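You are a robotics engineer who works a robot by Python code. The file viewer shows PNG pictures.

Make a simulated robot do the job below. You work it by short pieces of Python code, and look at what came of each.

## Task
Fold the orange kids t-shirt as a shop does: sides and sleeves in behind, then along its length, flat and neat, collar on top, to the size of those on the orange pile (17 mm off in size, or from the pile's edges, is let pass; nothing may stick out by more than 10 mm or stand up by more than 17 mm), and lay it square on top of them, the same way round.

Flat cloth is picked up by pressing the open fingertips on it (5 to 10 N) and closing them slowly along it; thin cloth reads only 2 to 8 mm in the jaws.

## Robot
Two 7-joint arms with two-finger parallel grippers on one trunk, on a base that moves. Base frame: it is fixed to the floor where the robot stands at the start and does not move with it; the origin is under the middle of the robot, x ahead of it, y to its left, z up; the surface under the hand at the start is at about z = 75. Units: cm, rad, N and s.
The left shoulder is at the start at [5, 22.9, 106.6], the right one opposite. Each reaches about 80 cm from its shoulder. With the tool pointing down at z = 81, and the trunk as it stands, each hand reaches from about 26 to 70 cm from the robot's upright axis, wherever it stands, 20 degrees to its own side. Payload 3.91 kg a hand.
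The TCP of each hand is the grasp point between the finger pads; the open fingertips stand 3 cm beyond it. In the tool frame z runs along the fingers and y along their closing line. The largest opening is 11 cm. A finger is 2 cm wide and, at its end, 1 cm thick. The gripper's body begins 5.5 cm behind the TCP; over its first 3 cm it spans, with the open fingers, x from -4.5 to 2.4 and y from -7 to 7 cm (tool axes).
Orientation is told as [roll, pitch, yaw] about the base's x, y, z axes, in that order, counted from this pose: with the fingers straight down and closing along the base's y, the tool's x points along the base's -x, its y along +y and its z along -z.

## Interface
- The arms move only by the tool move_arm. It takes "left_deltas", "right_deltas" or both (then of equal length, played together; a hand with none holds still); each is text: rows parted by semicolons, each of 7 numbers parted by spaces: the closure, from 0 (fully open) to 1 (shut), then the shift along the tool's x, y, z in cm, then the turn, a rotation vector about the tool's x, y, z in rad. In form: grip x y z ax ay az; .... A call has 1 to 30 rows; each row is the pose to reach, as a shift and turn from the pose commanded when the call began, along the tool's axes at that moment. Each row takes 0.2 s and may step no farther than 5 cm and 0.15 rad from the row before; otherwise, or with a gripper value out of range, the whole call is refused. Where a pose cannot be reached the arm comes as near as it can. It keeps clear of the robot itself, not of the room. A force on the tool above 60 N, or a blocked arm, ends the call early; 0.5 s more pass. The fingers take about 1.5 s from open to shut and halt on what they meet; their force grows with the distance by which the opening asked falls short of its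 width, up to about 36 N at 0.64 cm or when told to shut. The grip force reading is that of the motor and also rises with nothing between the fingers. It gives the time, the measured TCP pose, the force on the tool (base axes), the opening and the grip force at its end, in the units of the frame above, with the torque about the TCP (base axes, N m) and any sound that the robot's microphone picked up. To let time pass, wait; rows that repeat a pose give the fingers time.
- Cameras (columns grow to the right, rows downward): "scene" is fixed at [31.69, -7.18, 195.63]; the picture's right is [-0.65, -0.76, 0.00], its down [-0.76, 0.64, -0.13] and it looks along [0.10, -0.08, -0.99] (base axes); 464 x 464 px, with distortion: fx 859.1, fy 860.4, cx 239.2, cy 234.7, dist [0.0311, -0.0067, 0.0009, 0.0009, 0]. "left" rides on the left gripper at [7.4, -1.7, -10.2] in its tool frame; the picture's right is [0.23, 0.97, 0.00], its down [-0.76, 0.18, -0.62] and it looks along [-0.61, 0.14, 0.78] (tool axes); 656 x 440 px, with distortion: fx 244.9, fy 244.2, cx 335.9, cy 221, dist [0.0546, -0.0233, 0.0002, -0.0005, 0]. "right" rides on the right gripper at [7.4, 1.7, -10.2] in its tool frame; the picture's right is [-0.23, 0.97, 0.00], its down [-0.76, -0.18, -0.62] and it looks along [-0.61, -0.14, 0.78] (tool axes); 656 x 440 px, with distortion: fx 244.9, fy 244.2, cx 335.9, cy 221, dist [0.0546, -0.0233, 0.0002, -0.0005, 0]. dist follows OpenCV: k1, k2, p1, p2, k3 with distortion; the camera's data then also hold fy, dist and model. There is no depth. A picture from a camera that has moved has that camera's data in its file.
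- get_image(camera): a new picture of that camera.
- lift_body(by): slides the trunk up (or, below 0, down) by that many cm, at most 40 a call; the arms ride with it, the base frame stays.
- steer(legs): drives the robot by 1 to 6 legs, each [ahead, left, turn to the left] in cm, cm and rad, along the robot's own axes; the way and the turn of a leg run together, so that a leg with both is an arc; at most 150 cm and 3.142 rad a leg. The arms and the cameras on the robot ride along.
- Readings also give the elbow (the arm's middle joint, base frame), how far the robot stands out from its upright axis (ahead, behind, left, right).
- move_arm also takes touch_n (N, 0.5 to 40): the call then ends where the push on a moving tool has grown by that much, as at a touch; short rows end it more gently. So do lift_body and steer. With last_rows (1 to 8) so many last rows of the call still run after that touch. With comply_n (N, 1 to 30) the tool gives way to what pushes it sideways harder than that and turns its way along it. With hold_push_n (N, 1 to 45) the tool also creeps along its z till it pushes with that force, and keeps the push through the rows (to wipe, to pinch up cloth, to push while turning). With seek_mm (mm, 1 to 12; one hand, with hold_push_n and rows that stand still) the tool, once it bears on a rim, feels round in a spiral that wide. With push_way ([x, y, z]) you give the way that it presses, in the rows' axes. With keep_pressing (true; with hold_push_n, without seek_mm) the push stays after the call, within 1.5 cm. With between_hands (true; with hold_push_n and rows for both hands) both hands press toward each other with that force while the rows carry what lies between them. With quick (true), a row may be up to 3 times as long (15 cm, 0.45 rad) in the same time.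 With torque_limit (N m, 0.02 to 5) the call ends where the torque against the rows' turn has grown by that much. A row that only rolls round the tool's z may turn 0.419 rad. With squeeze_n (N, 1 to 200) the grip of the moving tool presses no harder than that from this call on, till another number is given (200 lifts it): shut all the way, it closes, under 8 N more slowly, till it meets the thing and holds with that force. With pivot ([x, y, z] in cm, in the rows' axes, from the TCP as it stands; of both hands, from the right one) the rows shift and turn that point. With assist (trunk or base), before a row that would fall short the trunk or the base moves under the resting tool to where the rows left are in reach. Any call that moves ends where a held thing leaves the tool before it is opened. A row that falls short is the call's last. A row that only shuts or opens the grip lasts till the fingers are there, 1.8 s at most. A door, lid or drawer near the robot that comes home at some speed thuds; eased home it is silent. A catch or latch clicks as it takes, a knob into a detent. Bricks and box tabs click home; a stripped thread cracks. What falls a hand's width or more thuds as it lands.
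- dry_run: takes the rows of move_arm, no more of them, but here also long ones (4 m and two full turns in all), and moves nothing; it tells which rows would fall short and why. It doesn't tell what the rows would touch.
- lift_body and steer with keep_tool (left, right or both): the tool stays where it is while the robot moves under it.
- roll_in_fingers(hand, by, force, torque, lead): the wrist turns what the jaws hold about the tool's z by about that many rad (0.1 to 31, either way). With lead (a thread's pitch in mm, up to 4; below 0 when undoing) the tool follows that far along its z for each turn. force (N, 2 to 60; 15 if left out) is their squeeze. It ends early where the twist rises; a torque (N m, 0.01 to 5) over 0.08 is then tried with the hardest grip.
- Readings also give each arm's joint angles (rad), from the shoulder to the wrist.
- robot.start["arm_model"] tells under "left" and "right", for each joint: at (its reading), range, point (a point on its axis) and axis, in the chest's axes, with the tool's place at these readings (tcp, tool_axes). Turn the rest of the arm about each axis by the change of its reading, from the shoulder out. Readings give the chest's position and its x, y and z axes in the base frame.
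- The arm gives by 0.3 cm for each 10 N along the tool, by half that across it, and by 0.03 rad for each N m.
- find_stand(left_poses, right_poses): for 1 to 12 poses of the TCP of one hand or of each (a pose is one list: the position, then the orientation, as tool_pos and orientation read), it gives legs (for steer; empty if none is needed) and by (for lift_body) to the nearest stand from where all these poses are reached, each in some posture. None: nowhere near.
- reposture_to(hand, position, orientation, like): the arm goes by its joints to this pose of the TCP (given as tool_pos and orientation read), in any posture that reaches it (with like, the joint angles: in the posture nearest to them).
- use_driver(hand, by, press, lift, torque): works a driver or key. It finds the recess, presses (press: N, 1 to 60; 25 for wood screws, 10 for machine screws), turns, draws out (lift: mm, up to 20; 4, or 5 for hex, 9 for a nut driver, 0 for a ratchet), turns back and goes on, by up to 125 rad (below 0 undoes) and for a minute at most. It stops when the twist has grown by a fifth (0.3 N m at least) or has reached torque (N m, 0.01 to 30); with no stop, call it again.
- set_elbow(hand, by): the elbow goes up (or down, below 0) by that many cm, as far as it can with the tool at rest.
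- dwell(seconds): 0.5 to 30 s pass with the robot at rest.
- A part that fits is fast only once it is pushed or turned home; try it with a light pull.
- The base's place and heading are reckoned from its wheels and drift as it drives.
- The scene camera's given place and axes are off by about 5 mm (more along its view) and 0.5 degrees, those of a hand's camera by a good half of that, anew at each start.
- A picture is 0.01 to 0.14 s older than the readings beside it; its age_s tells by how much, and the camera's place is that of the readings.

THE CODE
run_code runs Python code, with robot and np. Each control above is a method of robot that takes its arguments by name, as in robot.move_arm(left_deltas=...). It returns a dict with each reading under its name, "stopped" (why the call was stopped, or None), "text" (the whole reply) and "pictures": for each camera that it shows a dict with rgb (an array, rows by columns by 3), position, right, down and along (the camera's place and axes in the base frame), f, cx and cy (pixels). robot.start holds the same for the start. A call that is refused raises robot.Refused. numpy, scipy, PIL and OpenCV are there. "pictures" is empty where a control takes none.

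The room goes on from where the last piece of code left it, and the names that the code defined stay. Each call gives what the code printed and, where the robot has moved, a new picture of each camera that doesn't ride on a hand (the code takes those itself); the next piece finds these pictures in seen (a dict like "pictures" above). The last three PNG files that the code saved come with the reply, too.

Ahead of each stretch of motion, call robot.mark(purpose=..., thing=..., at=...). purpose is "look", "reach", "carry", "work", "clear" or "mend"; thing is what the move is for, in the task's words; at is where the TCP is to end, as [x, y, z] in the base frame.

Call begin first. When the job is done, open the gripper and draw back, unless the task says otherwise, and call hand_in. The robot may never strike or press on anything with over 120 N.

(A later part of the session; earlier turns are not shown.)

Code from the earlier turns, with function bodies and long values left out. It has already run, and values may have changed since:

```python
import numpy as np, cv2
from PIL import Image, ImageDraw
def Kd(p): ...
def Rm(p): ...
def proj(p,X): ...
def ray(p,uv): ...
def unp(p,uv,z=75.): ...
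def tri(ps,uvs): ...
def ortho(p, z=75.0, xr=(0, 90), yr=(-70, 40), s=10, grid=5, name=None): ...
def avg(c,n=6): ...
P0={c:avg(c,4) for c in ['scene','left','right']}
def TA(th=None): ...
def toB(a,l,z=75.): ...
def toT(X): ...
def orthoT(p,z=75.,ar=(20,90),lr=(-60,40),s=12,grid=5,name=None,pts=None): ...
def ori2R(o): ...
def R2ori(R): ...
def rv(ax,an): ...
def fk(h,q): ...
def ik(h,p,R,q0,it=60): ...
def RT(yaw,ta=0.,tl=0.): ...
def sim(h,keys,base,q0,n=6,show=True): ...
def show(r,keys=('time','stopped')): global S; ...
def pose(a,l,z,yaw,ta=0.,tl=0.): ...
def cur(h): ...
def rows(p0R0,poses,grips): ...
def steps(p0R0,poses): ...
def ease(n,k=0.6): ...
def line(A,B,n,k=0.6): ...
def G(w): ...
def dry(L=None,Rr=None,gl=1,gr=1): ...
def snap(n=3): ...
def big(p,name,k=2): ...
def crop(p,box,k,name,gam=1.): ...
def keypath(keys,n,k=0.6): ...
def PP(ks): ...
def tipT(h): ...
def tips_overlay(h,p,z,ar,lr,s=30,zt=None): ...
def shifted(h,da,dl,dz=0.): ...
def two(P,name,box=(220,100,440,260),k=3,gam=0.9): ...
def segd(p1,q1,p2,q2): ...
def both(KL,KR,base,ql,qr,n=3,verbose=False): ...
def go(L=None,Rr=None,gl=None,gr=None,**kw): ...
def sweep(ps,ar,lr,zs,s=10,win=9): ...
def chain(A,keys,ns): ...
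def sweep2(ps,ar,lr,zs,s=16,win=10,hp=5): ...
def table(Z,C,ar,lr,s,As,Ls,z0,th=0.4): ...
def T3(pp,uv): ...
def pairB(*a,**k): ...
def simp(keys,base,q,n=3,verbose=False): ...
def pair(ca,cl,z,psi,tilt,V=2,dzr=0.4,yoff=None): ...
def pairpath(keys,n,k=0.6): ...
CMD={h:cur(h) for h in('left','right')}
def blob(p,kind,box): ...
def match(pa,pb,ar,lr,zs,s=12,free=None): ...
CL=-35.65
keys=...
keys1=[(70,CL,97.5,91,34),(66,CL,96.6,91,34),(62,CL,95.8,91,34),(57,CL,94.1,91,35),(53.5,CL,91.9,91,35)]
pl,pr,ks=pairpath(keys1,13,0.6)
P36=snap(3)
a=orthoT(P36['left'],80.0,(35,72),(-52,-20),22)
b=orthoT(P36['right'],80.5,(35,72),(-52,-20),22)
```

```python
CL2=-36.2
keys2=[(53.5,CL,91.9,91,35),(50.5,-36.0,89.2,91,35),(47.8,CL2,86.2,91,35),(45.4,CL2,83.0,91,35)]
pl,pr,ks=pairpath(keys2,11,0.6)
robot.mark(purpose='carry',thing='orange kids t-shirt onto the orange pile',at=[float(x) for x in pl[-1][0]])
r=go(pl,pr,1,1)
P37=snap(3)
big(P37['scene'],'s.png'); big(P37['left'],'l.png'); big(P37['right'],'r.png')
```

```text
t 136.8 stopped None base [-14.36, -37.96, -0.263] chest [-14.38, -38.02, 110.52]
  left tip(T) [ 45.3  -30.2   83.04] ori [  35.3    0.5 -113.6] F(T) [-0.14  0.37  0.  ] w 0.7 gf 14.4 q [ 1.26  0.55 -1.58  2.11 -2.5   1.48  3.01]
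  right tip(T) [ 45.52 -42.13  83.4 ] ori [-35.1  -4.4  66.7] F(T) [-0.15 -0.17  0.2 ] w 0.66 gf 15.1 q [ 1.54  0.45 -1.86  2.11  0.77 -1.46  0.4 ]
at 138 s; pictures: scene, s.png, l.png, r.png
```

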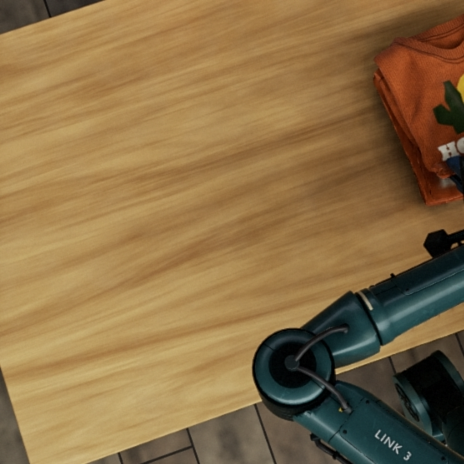

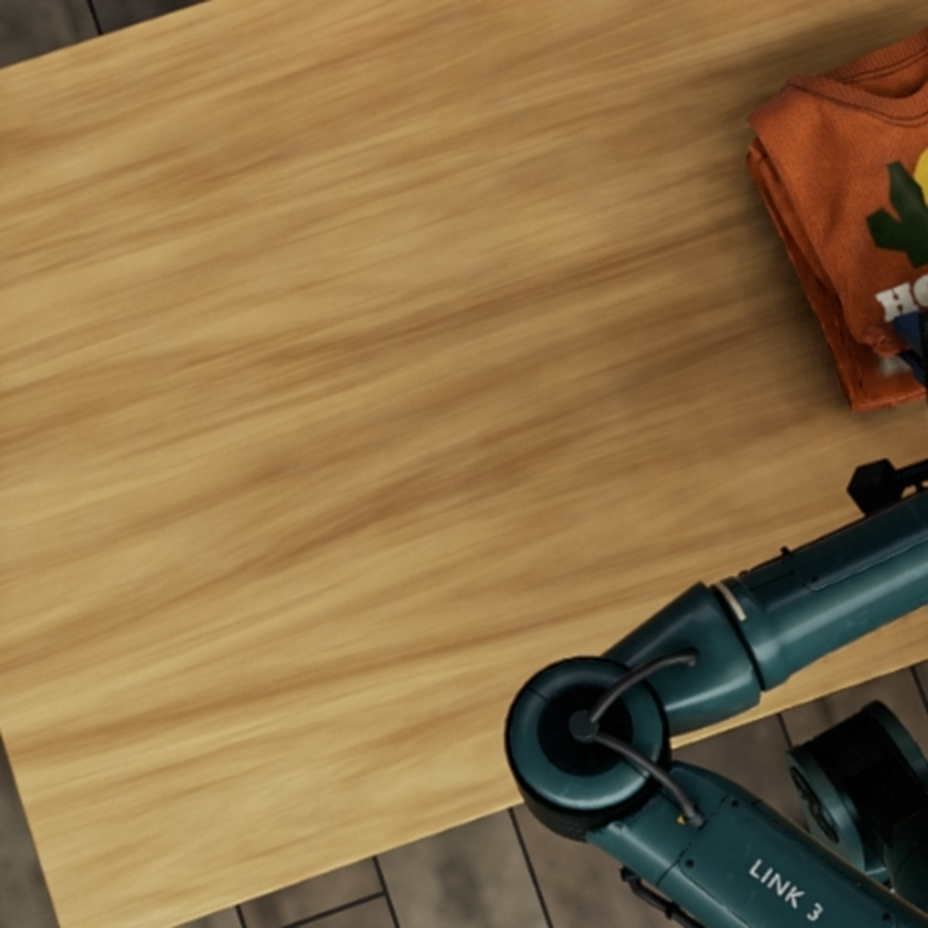

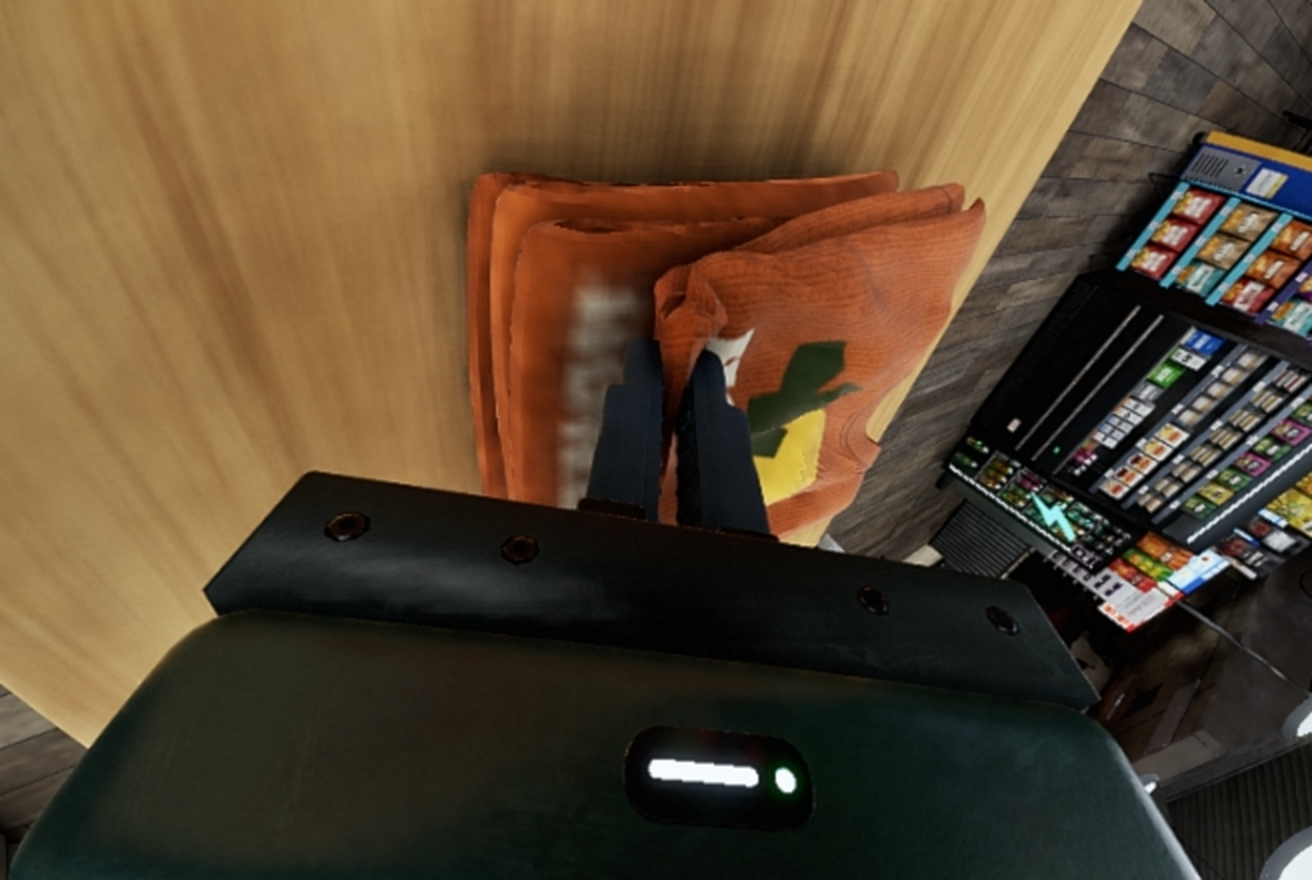

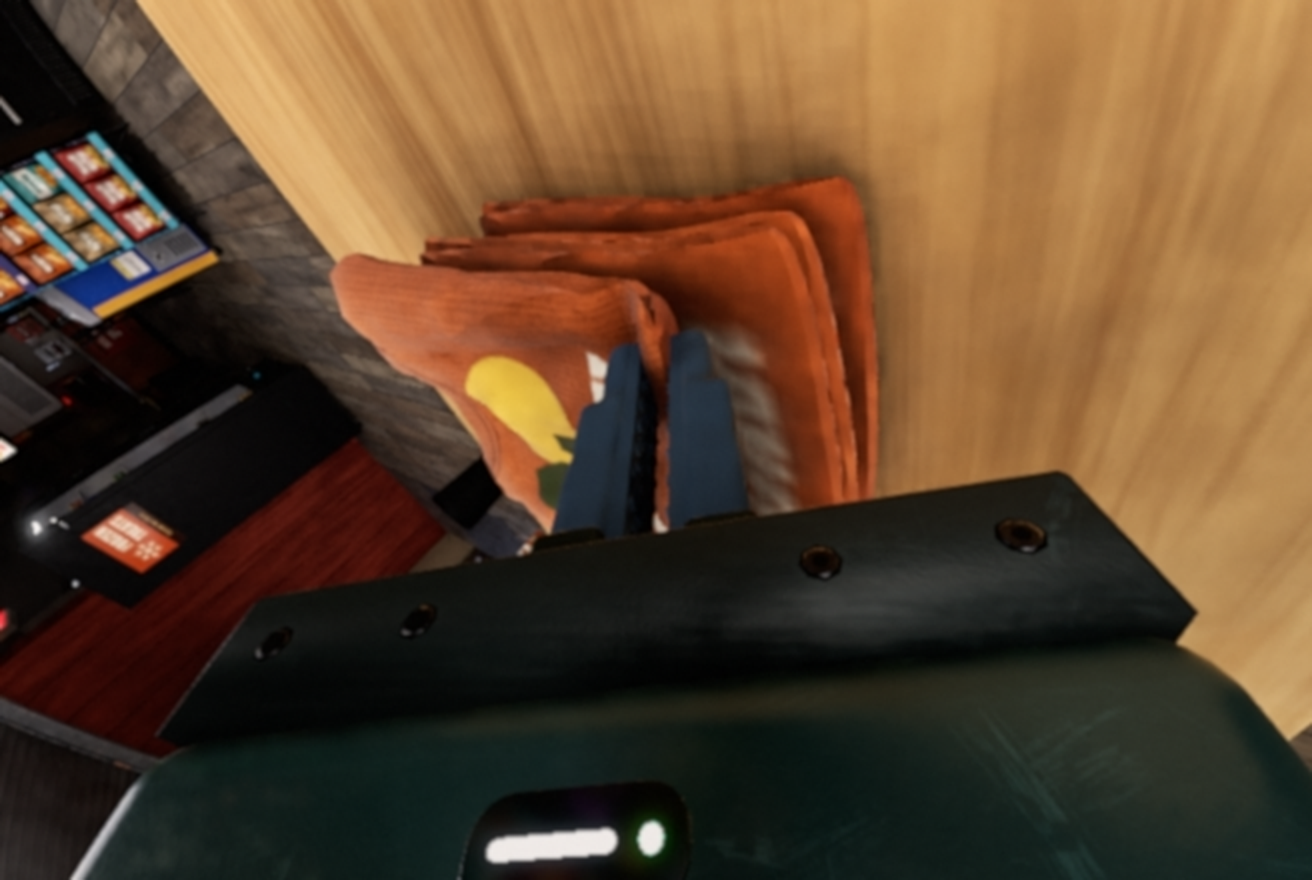

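```python
a=orthoT(P0['scene'] if 'scene' in P0 else P0,80.0,(38,70),(-42,-20),26,grid=2)
b=orthoT(P37['scene'],81.5,(38,70),(-42,-20),26,grid=2)
Image.fromarray(np.hstack([a,b])).save('o.png')
crop(P37['left'],(220,70,510,290),4.5,'l.png',0.85); crop(P37['right'],(150,70,450,290),4.5,'r.png',0.85)
print('Lsh',T3([P37['left'],P37['scene']],[(982,200),(748,118)]))
print('Ltip',T3([P37['left'],P37['scene']],[(948,316),(795,76)]))
```

```text
Lsh (array([ 62.65, -25.71,  81.55]), 0.05)
Ltip (array([ 64.03, -30.34,  82.29]), 0.8)
at 138 s; pictures: o.png, l.png, r.png
```

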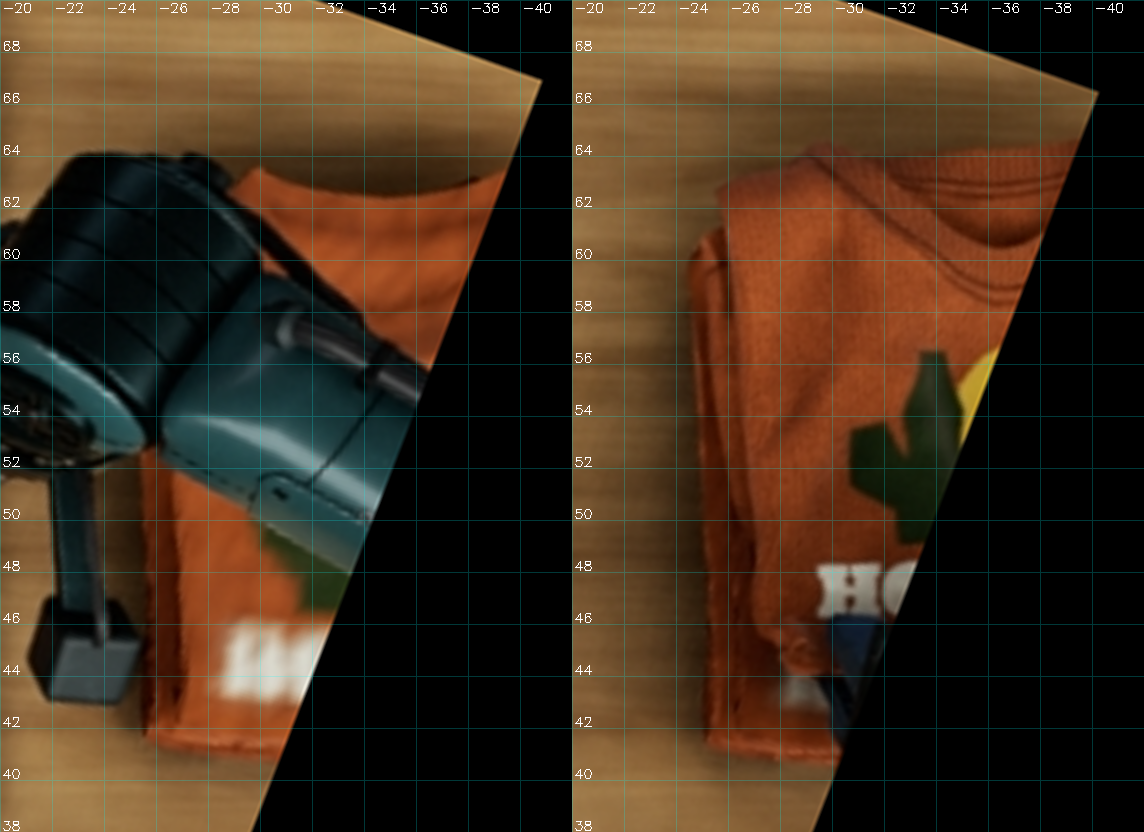

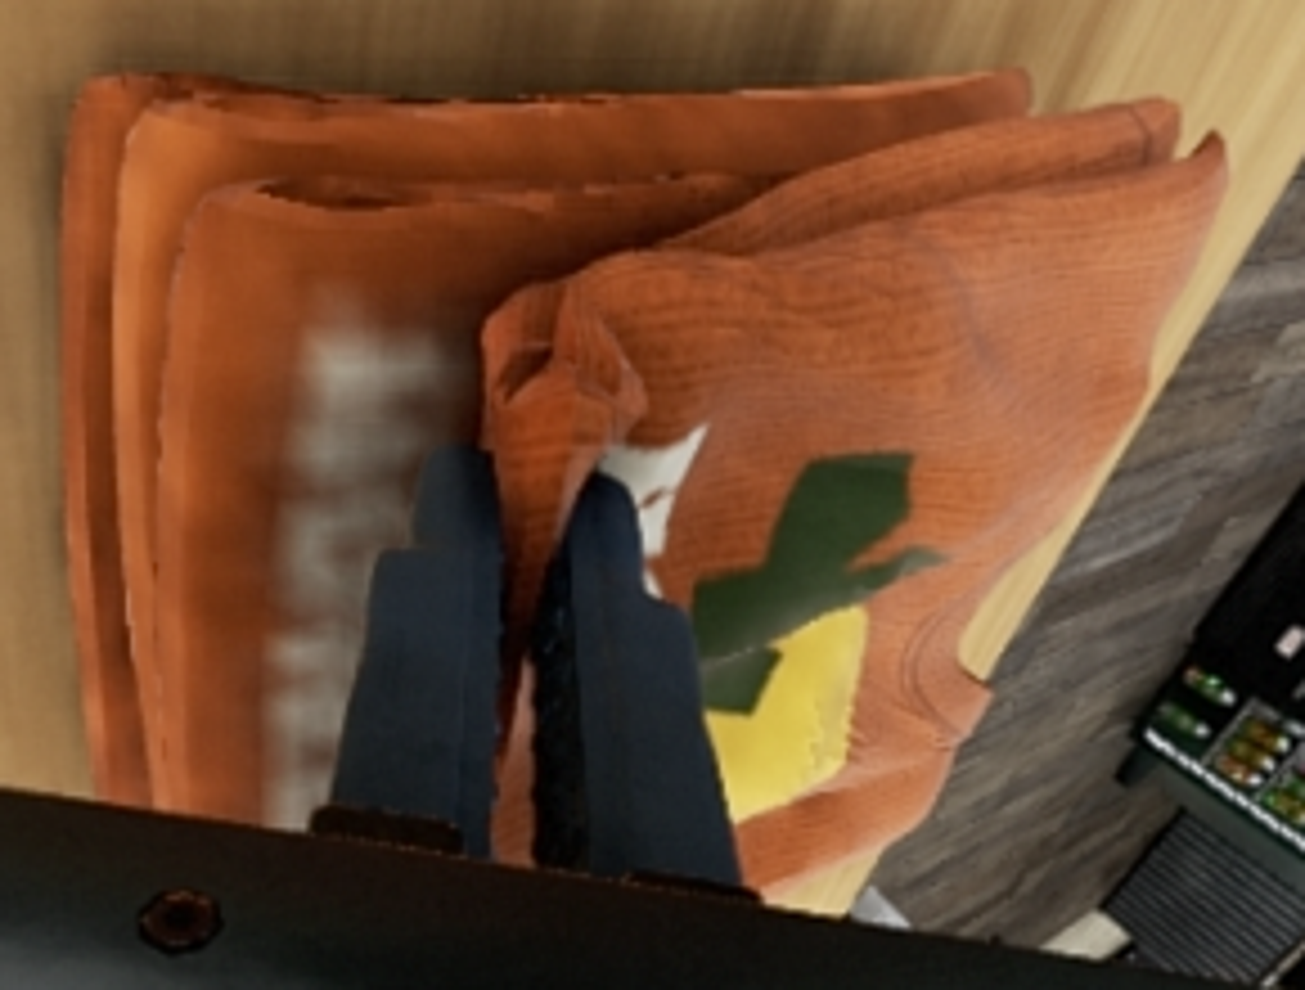

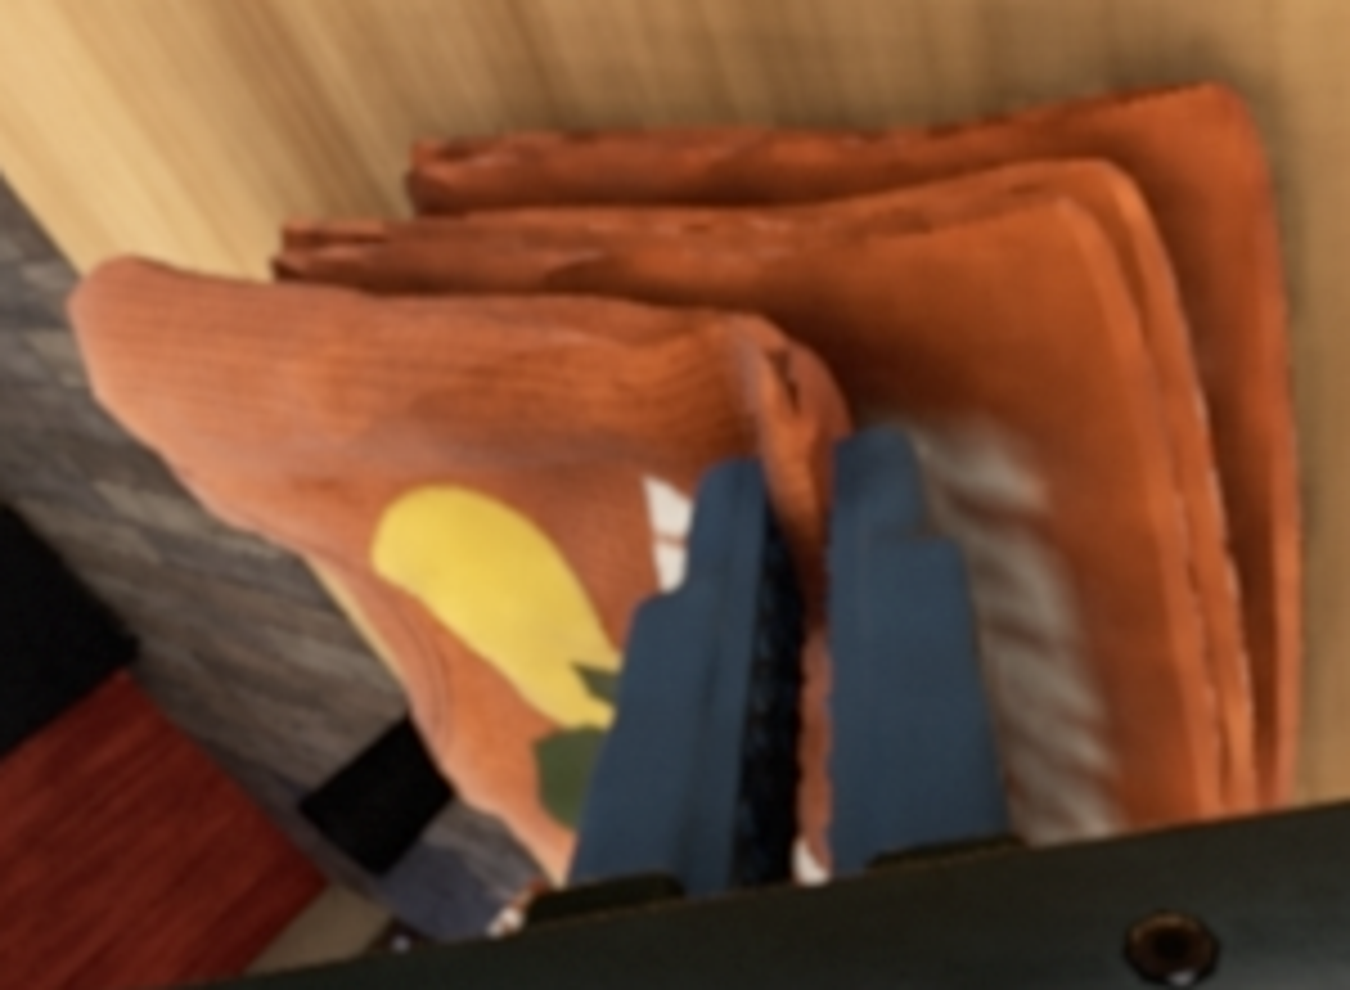

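```python
def T4(pp,uv): 
    X,e=tri(pp,uv); return toT(X).round(2),np.round(e,2)
cl=lambda x,y:(220+x/4.5,70+y/4.5); cr=lambda x,y:(150+x/4.5,70+y/4.5)
for z in (81,81.5,82,82.5,83):
    print(z,'Rsh(r)',toT(unp(P37['right'],cr(85,275),z)).round(2),'Rtip(l)',toT(unp(P37['left'],cl(992,685),z)).round(2),'Rtip(r)',toT(unp(P37['right'],cr(225,515),z)).round(2),'Rsh(l)',toT(unp(P37['left'],cl(920,820),z)).round(2))
print(T4([P37['left'],P37['right']],[cl(992,685),cr(225,515)]))
print(T4([P37['left'],P37['right']],[cl(920,820),cr(75,295)]))
print(T4([P37['left'],P37['right']],[cl(1215,132),cr(545,885)]))
a=orthoT(P37['left'],82,(36,70),(-50,-22),24,grid=2); b=orthoT(P37['right'],82.5,(36,70),(-50,-22),24,grid=2)
Image.fromarray(np.hstack([a,b])).save('o.png')
```

```text
81 Rsh(r) [[ 71.31 -45.    81.  ]] Rtip(l) [[ 69.31 -43.02  81.  ]] Rtip(r) [[ 75.05 -36.81  81.  ]] Rsh(l) [[ 70.16 -50.12  81.  ]]
81.5 Rsh(r) [[ 69.8  -45.21  81.5 ]] Rtip(l) [[ 67.94 -42.16  81.5 ]] Rtip(r) [[ 73.38 -37.37  81.5 ]] Rsh(l) [[ 68.76 -48.97  81.5 ]]
82 Rsh(r) [[ 68.29 -45.42  82.  ]] Rtip(l) [[ 66.57 -41.31  82.  ]] Rtip(r) [[ 71.71 -37.93  82.  ]] Rsh(l) [[ 67.36 -47.81  82.  ]]
82.5 Rsh(r) [[ 66.78 -45.63  82.5 ]] Rtip(l) [[ 65.2  -40.45  82.5 ]] Rtip(r) [[ 70.04 -38.5   82.5 ]] Rsh(l) [[ 65.96 -46.66  82.5 ]]
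83 Rsh(r) [[ 65.27 -45.84  83.  ]] Rtip(l) [[ 63.84 -39.59  83.  ]] Rtip(r) [[ 68.36 -39.06  83.  ]] Rsh(l) [[ 64.55 -45.5   83.  ]]
(array([ 64.84, -40.13,  83.35]), array([0.68, 0.68]))
(array([ 64.81, -45.65,  83.25]), array([0.32, 0.32]))
(array([ 62.67, -25.82,  82.85]), array([1.29, 1.29]))
at 138 s; pictures: o.png
```

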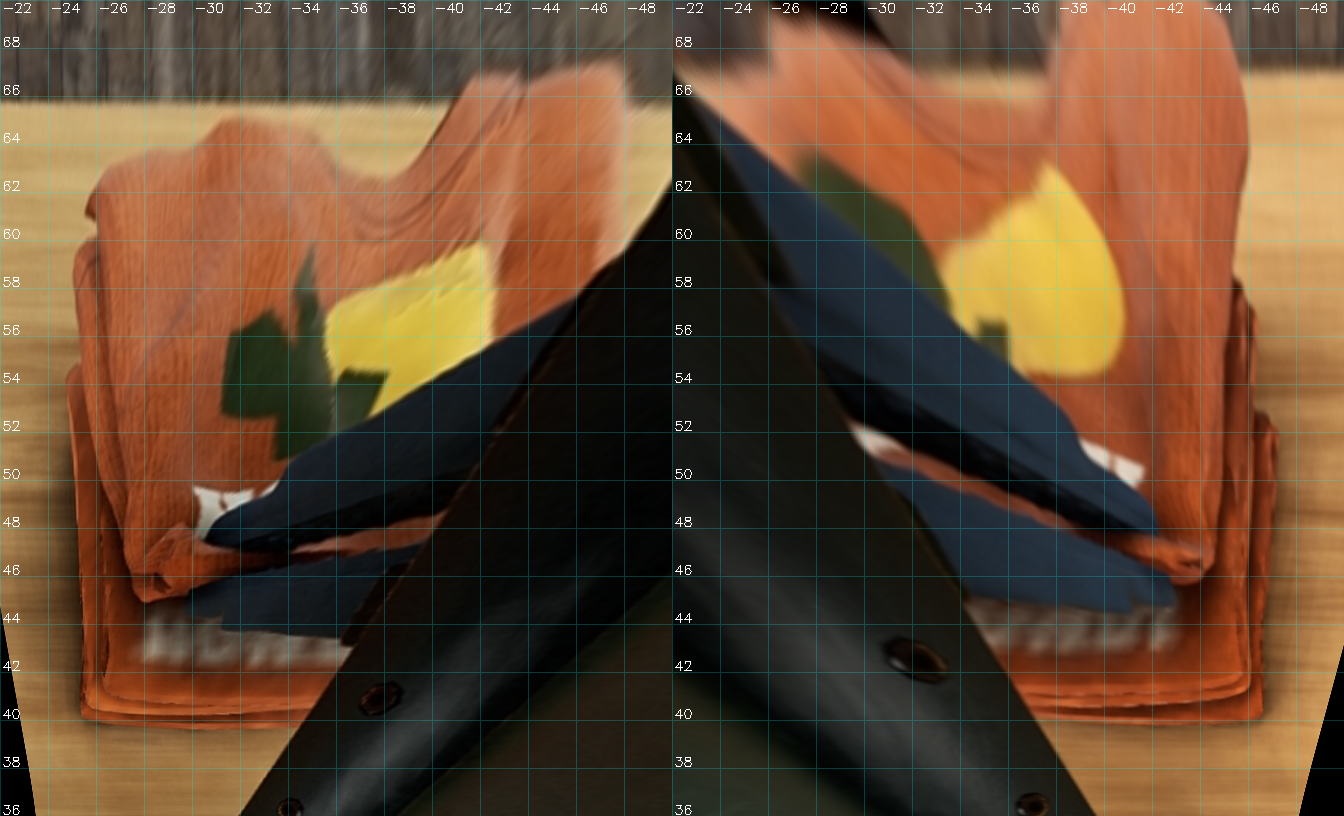

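```python
keys3=[(45.4,CL2,83.0,91,35),(44.7,CL2,82.5,90.5,35),(44.0,CL2,82.2,90,35)]
pl,pr,ks=pairpath(keys3,4,0.6)
dry(pl,pr,1,1)
robot.mark(purpose='carry',thing='orange kids t-shirt onto the orange pile',at=[float(x) for x in pl[-1][0]])
print(toT(pl[-1][0]+3*pl[-1][1][:,2]),toT(pr[-1][0]+3*pr[-1][1][:,2]))
```

```text
L steps [0.48 0.01]
R steps [0.53 0.01]
every row is in reach
[ 44.   -30.24  82.2 ] [ 44.   -42.16  82.6 ]
at 138 s; pictures: scene
```

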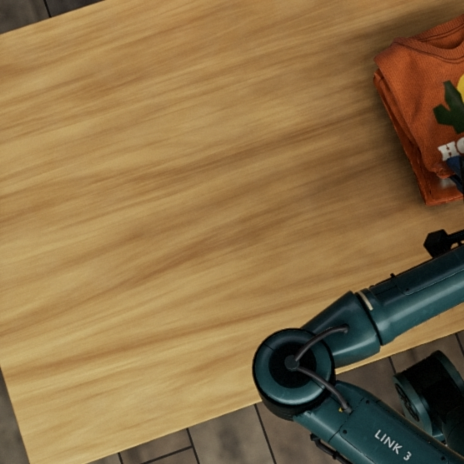

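```python
r=go(pl,pr,1,1)
P38=snap(3)
a=orthoT(P0['scene'],80.0,(38,70),(-42,-20),26,grid=2)
b=orthoT(P38['scene'],82,(38,70),(-42,-20),26,grid=2)
Image.fromarray(np.hstack([a,b])).save('o.png')
crop(P38['left'],(220,70,510,290),4.5,'l.png',0.85); crop(P38['right'],(150,70,450,290),4.5,'r.png',0.85)
```

```text
t 138.9 stopped None base [-14.36, -37.96, -0.263] chest [-14.39, -38.03, 110.38]
  left tip(T) [ 44.03 -30.24  82.18] ori [  34.8    0.8 -114.6] F(T) [0.21 0.29 0.4 ] w 0.7 gf 13.3 q [ 1.22  0.56 -1.58  2.14 -2.53  1.49  3.01]
  right tip(T) [ 44.05 -42.17  82.62] ori [-34.7  -4.7  65.5] F(T) [-0.06 -0.13  0.2 ] w 0.66 gf 15.5 q [ 1.51  0.44 -1.87  2.14  0.75 -1.5   0.45]
at 140 s; pictures: scene, o.png, l.png, r.png
```

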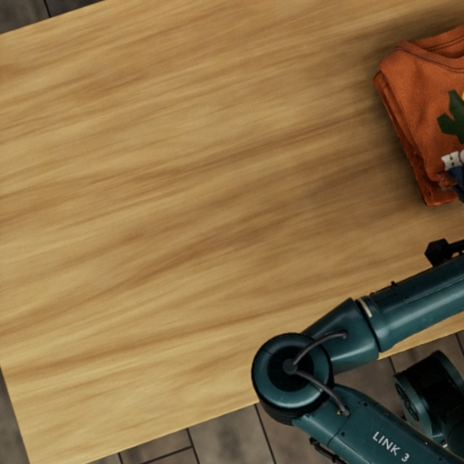

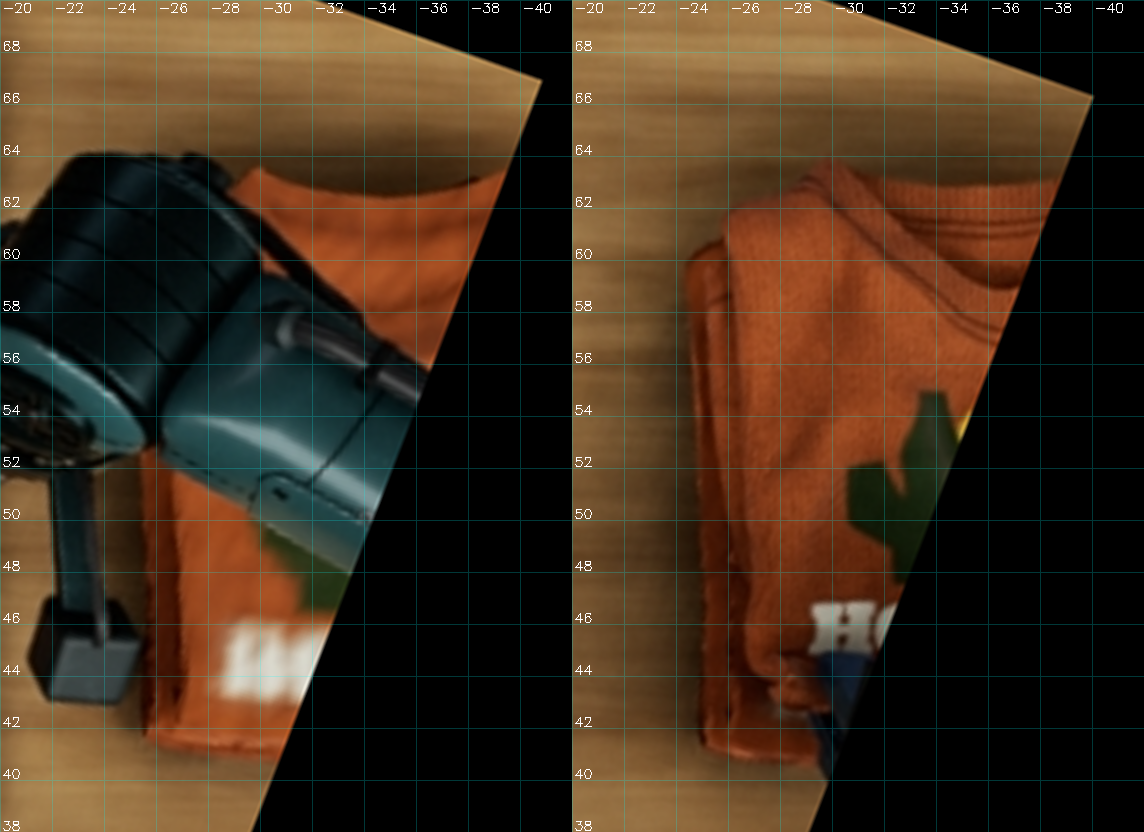

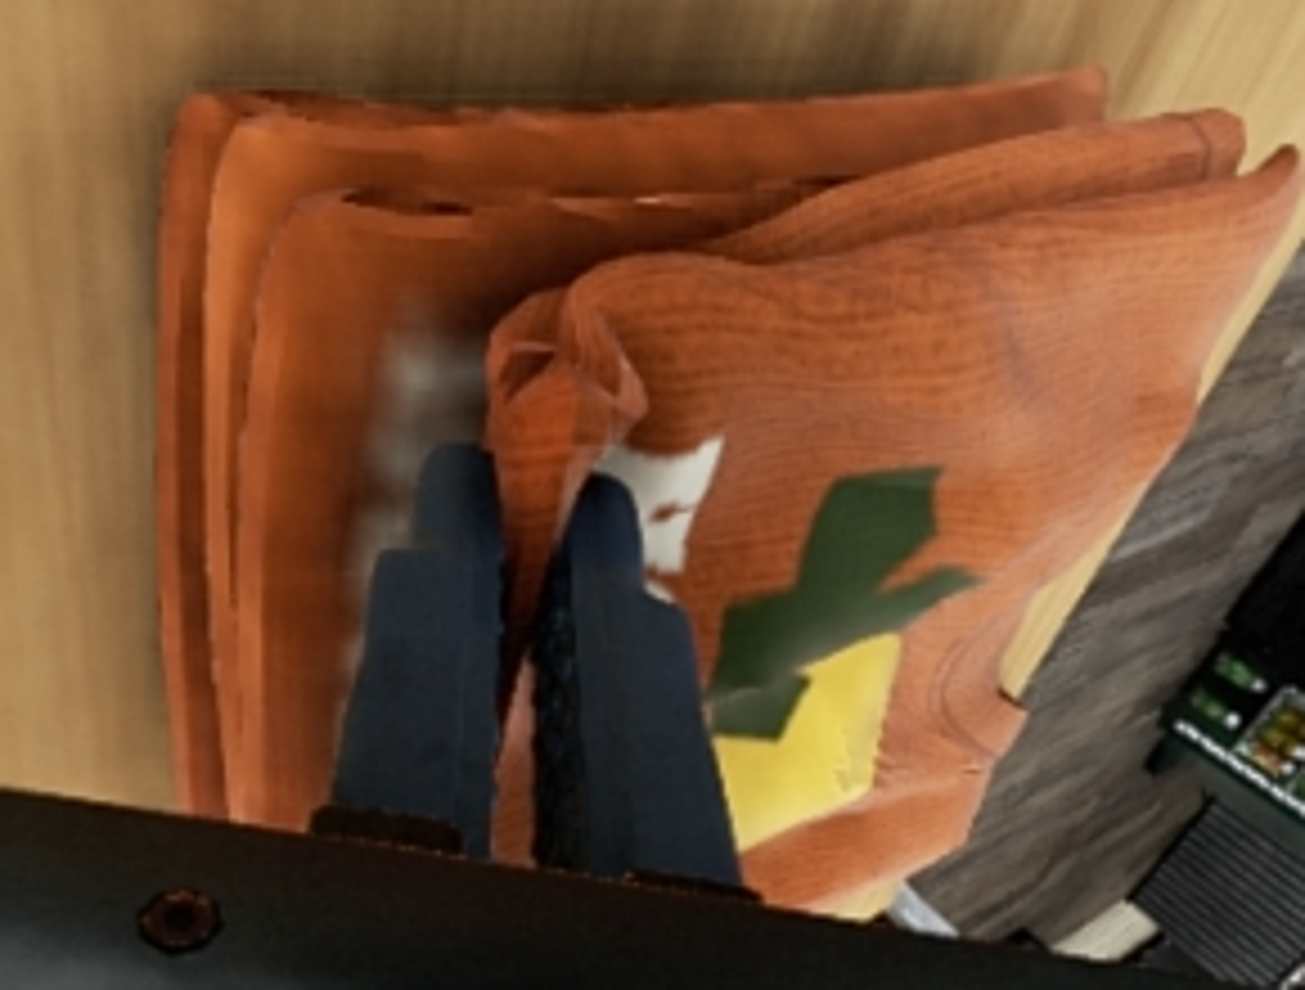

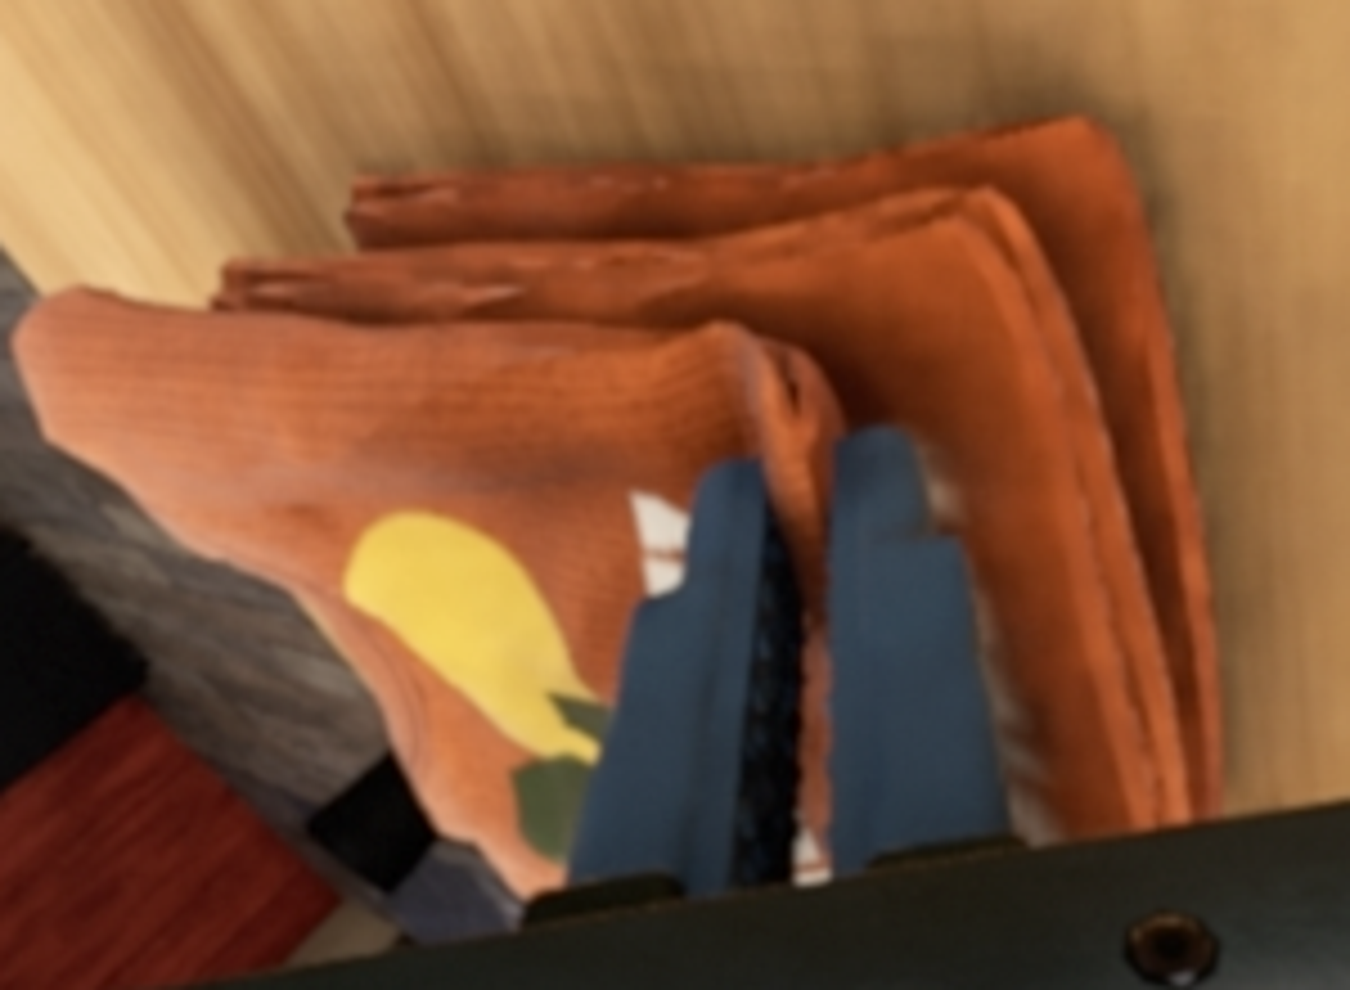

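```python
keys4=[(44.0,CL2,82.2,90,35),(42.5,CL2,82.35,90,33),(41.0,CL2,82.6,90,29),(39.5,CL2,83.3,90,24),(39.0,CL2,85.5,90,20)]
pl,pr,ks=pairpath(keys4,9,0.6)
print(np.round(ks,1))
pl=[CMD['left']]+pl; pr=[CMD['right']]+pr
g=G(3.2)
dry(pl,pr,g,g)
```

```text
[[ 43.5 -36.2  82.2  90.   34.5]
 [ 42.8 -36.2  82.3  90.   33.4]
 [ 41.9 -36.2  82.4  90.   31.6]
 [ 41.  -36.2  82.6  90.   29. ]
 [ 40.  -36.2  82.9  90.   26.1]
 [ 39.4 -36.2  83.4  90.   23.7]
 [ 39.2 -36.2  84.1  90.   21.9]
 [ 39.  -36.2  84.9  90.   20.7]
 [ 39.  -36.2  85.5  90.   20. ]]
L steps [0.91 0.05]
R steps [0.91 0.05]
every row is in reach
at 140 s; pictures: scene
```

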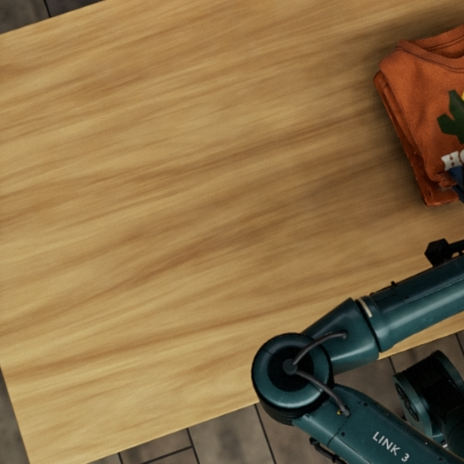

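```python
robot.mark(purpose='clear',thing='orange kids t-shirt',at=[float(x) for x in pl[-1][0]])
r=go([CMD['left']],[CMD['right']],g,g)
P39=snap(3)
crop(P39['scene'],(344,0,464,220),4.5,'s.png',0.8)
crop(P39['left'],(220,70,510,290),4.5,'l.png',0.85); crop(P39['right'],(150,70,450,290),4.5,'r.png',0.85)
```

```text
t 145.3 stopped None base [-14.36, -37.96, -0.263] chest [-14.39, -38.03, 110.38]
  left tip(T) [ 44.04 -30.25  82.18] ori [  34.8    0.7 -114.6] F(T) [-0.52  0.23  0.3 ] w 3.2 gf 0.1 q [ 1.22  0.56 -1.58  2.14 -2.53  1.49  3.01]
  right tip(T) [ 44.06 -42.15  82.61] ori [-34.7  -4.7  65.5] F(T) [-0.47 -0.18  0.  ] w 3.24 gf 0.1 q [ 1.51  0.44 -1.87  2.14  0.75 -1.5   0.45]
at 145 s; pictures: scene, s.png, l.png, r.png
```

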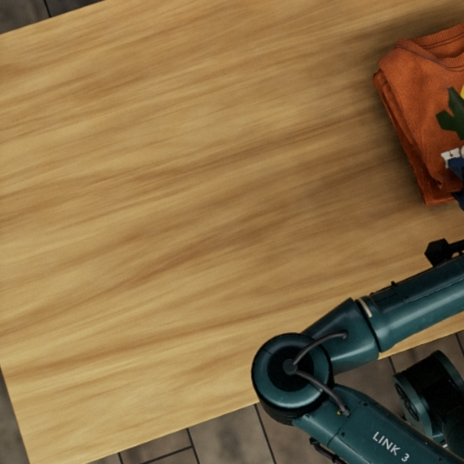

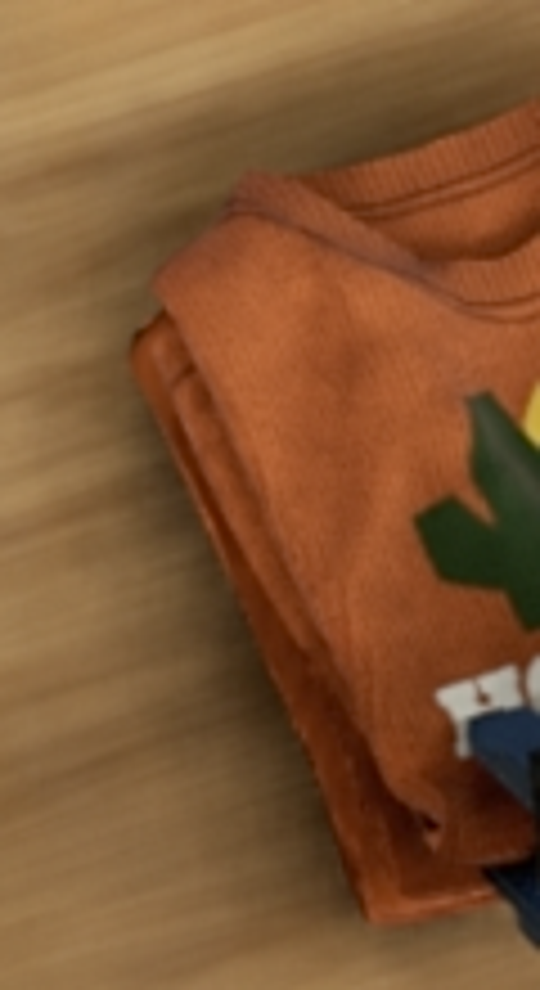

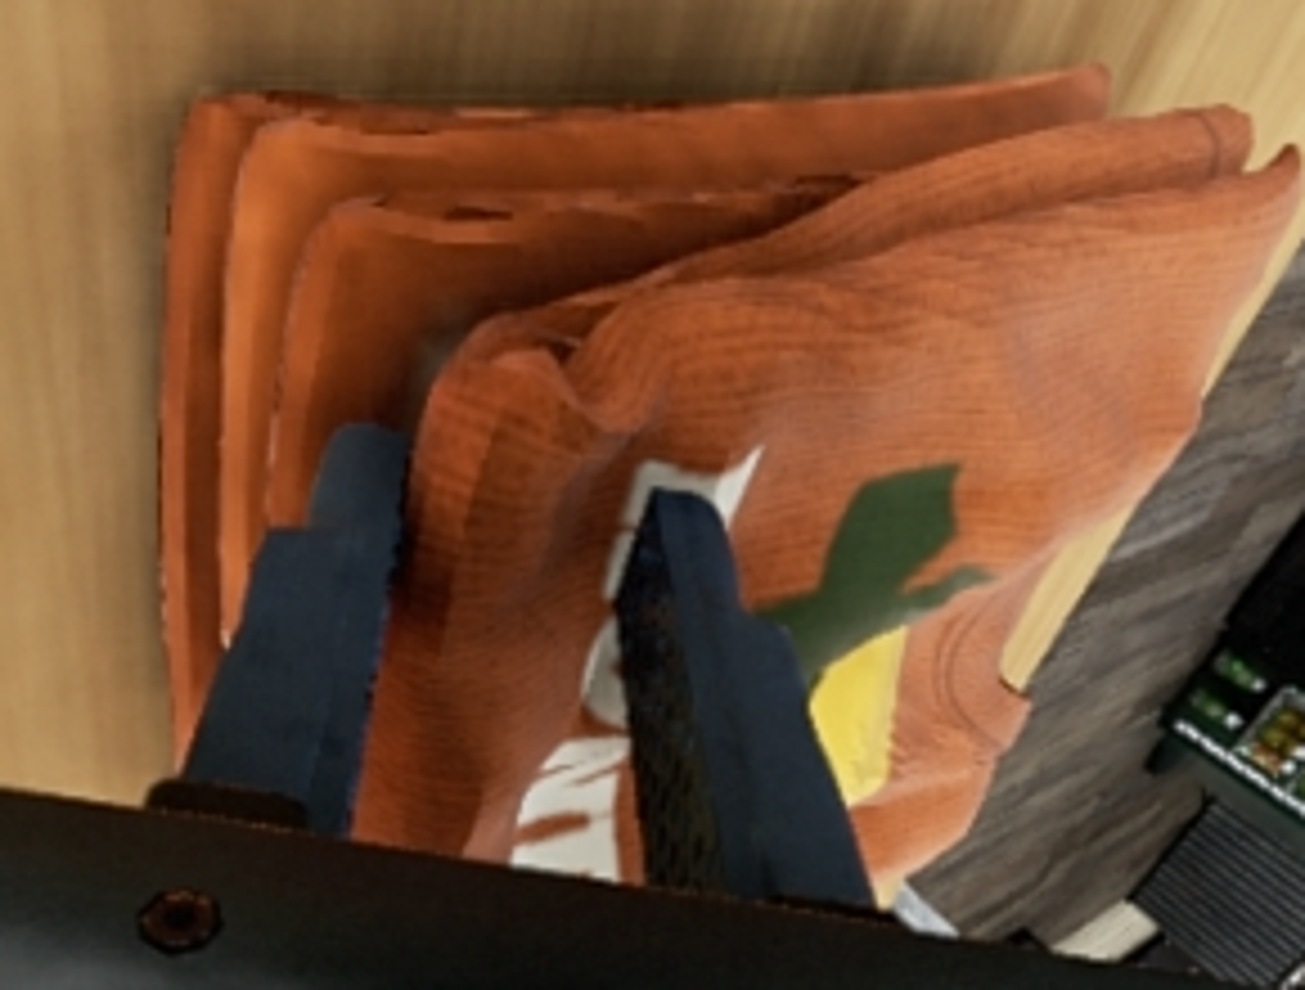

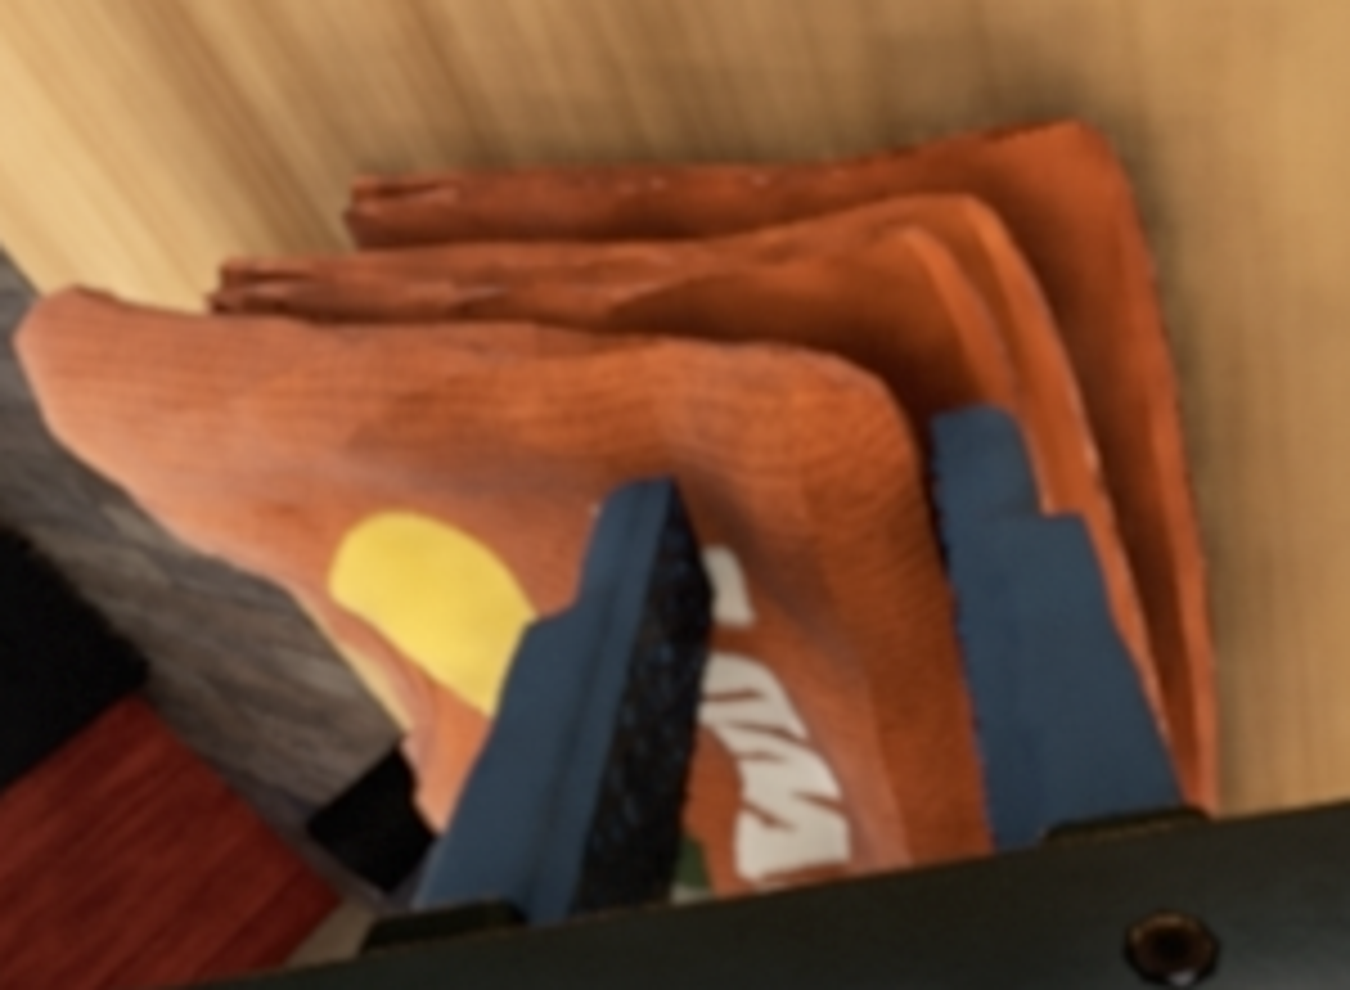

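```python
keys4=[(44.0,CL2,82.2,90,35),(42.5,CL2,82.6,90,33),(41.0,CL2,82.9,90,29),(39.6,CL2,83.8,90,24),(39.2,CL2,86.5,90,18),(41,CL2,90.5,90,10)]
pl,pr,ks=pairpath(keys4,13,0.6)
print(np.round(ks,1))
dry(pl,pr,g,g)
```

```text
[[ 43.5 -36.2  82.4  90.   34.5]
 [ 42.8 -36.2  82.5  90.   33.5]
 [ 41.9 -36.2  82.7  90.   31.7]
 [ 41.  -36.2  82.9  90.   29.1]
 [ 40.  -36.2  83.3  90.   26.1]
 [ 39.5 -36.2  84.1  90.   23. ]
 [ 39.3 -36.2  85.3  90.   20.3]
 [ 39.2 -36.2  86.6  90.   17.8]
 [ 39.4 -36.2  87.7  90.   15.6]
 [ 39.7 -36.2  88.6  90.   13.6]
 [ 40.2 -36.2  89.4  90.   12. ]
 [ 40.7 -36.2  90.1  90.   10.8]
 [ 41.  -36.2  90.5  90.   10. ]]
L steps [1.31 0.05]
R steps [1.31 0.05]
every row is in reach
at 145 s; pictures: scene
```

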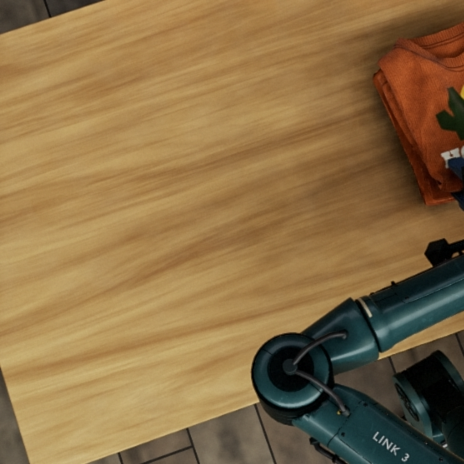

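```python
keys4=[(44.0,CL2,82.2,90,35),(42.5,CL2,82.6,90,33),(41.0,CL2,82.9,90,29),(39.6,CL2,83.8,90,24),(39.2,CL2,86.8,90,18),(41.5,CL2,93.5,90,10)]
pl,pr,ks=pairpath(keys4,15,0.6)
robot.mark(purpose='clear',thing='orange kids t-shirt',at=[float(x) for x in pl[-1][0]])
r=go(pl,pr,g,g)
P40=snap(4)
crop(P40['scene'],(344,0,464,220),4.5,'s.png',0.8)
big(P40['left'],'l.png'); big(P40['right'],'r.png')
```

```text
t 148.8 stopped None base [-14.36, -37.96, -0.263] chest [-14.39, -38.03, 110.35]
  left tip(T) [ 41.42 -30.24  93.5 ] ori [  10.5   -1.4 -115.1] F(T) [-0.35  0.08 -0.1 ] w 3.2 gf 0.1 q [ 1.4   0.48 -1.22  1.97 -1.78  1.8   2.81]
  right tip(T) [ 41.43 -42.22  93.89] ori [-9.9 -2.6 64.7] F(T) [-0.19 -0.07  0.  ] w 3.24 gf 0.0 q [ 1.69  0.49 -1.52  1.99  1.53 -1.59  0.11]
at 149 s; pictures: scene, s.png, l.png, r.png
```

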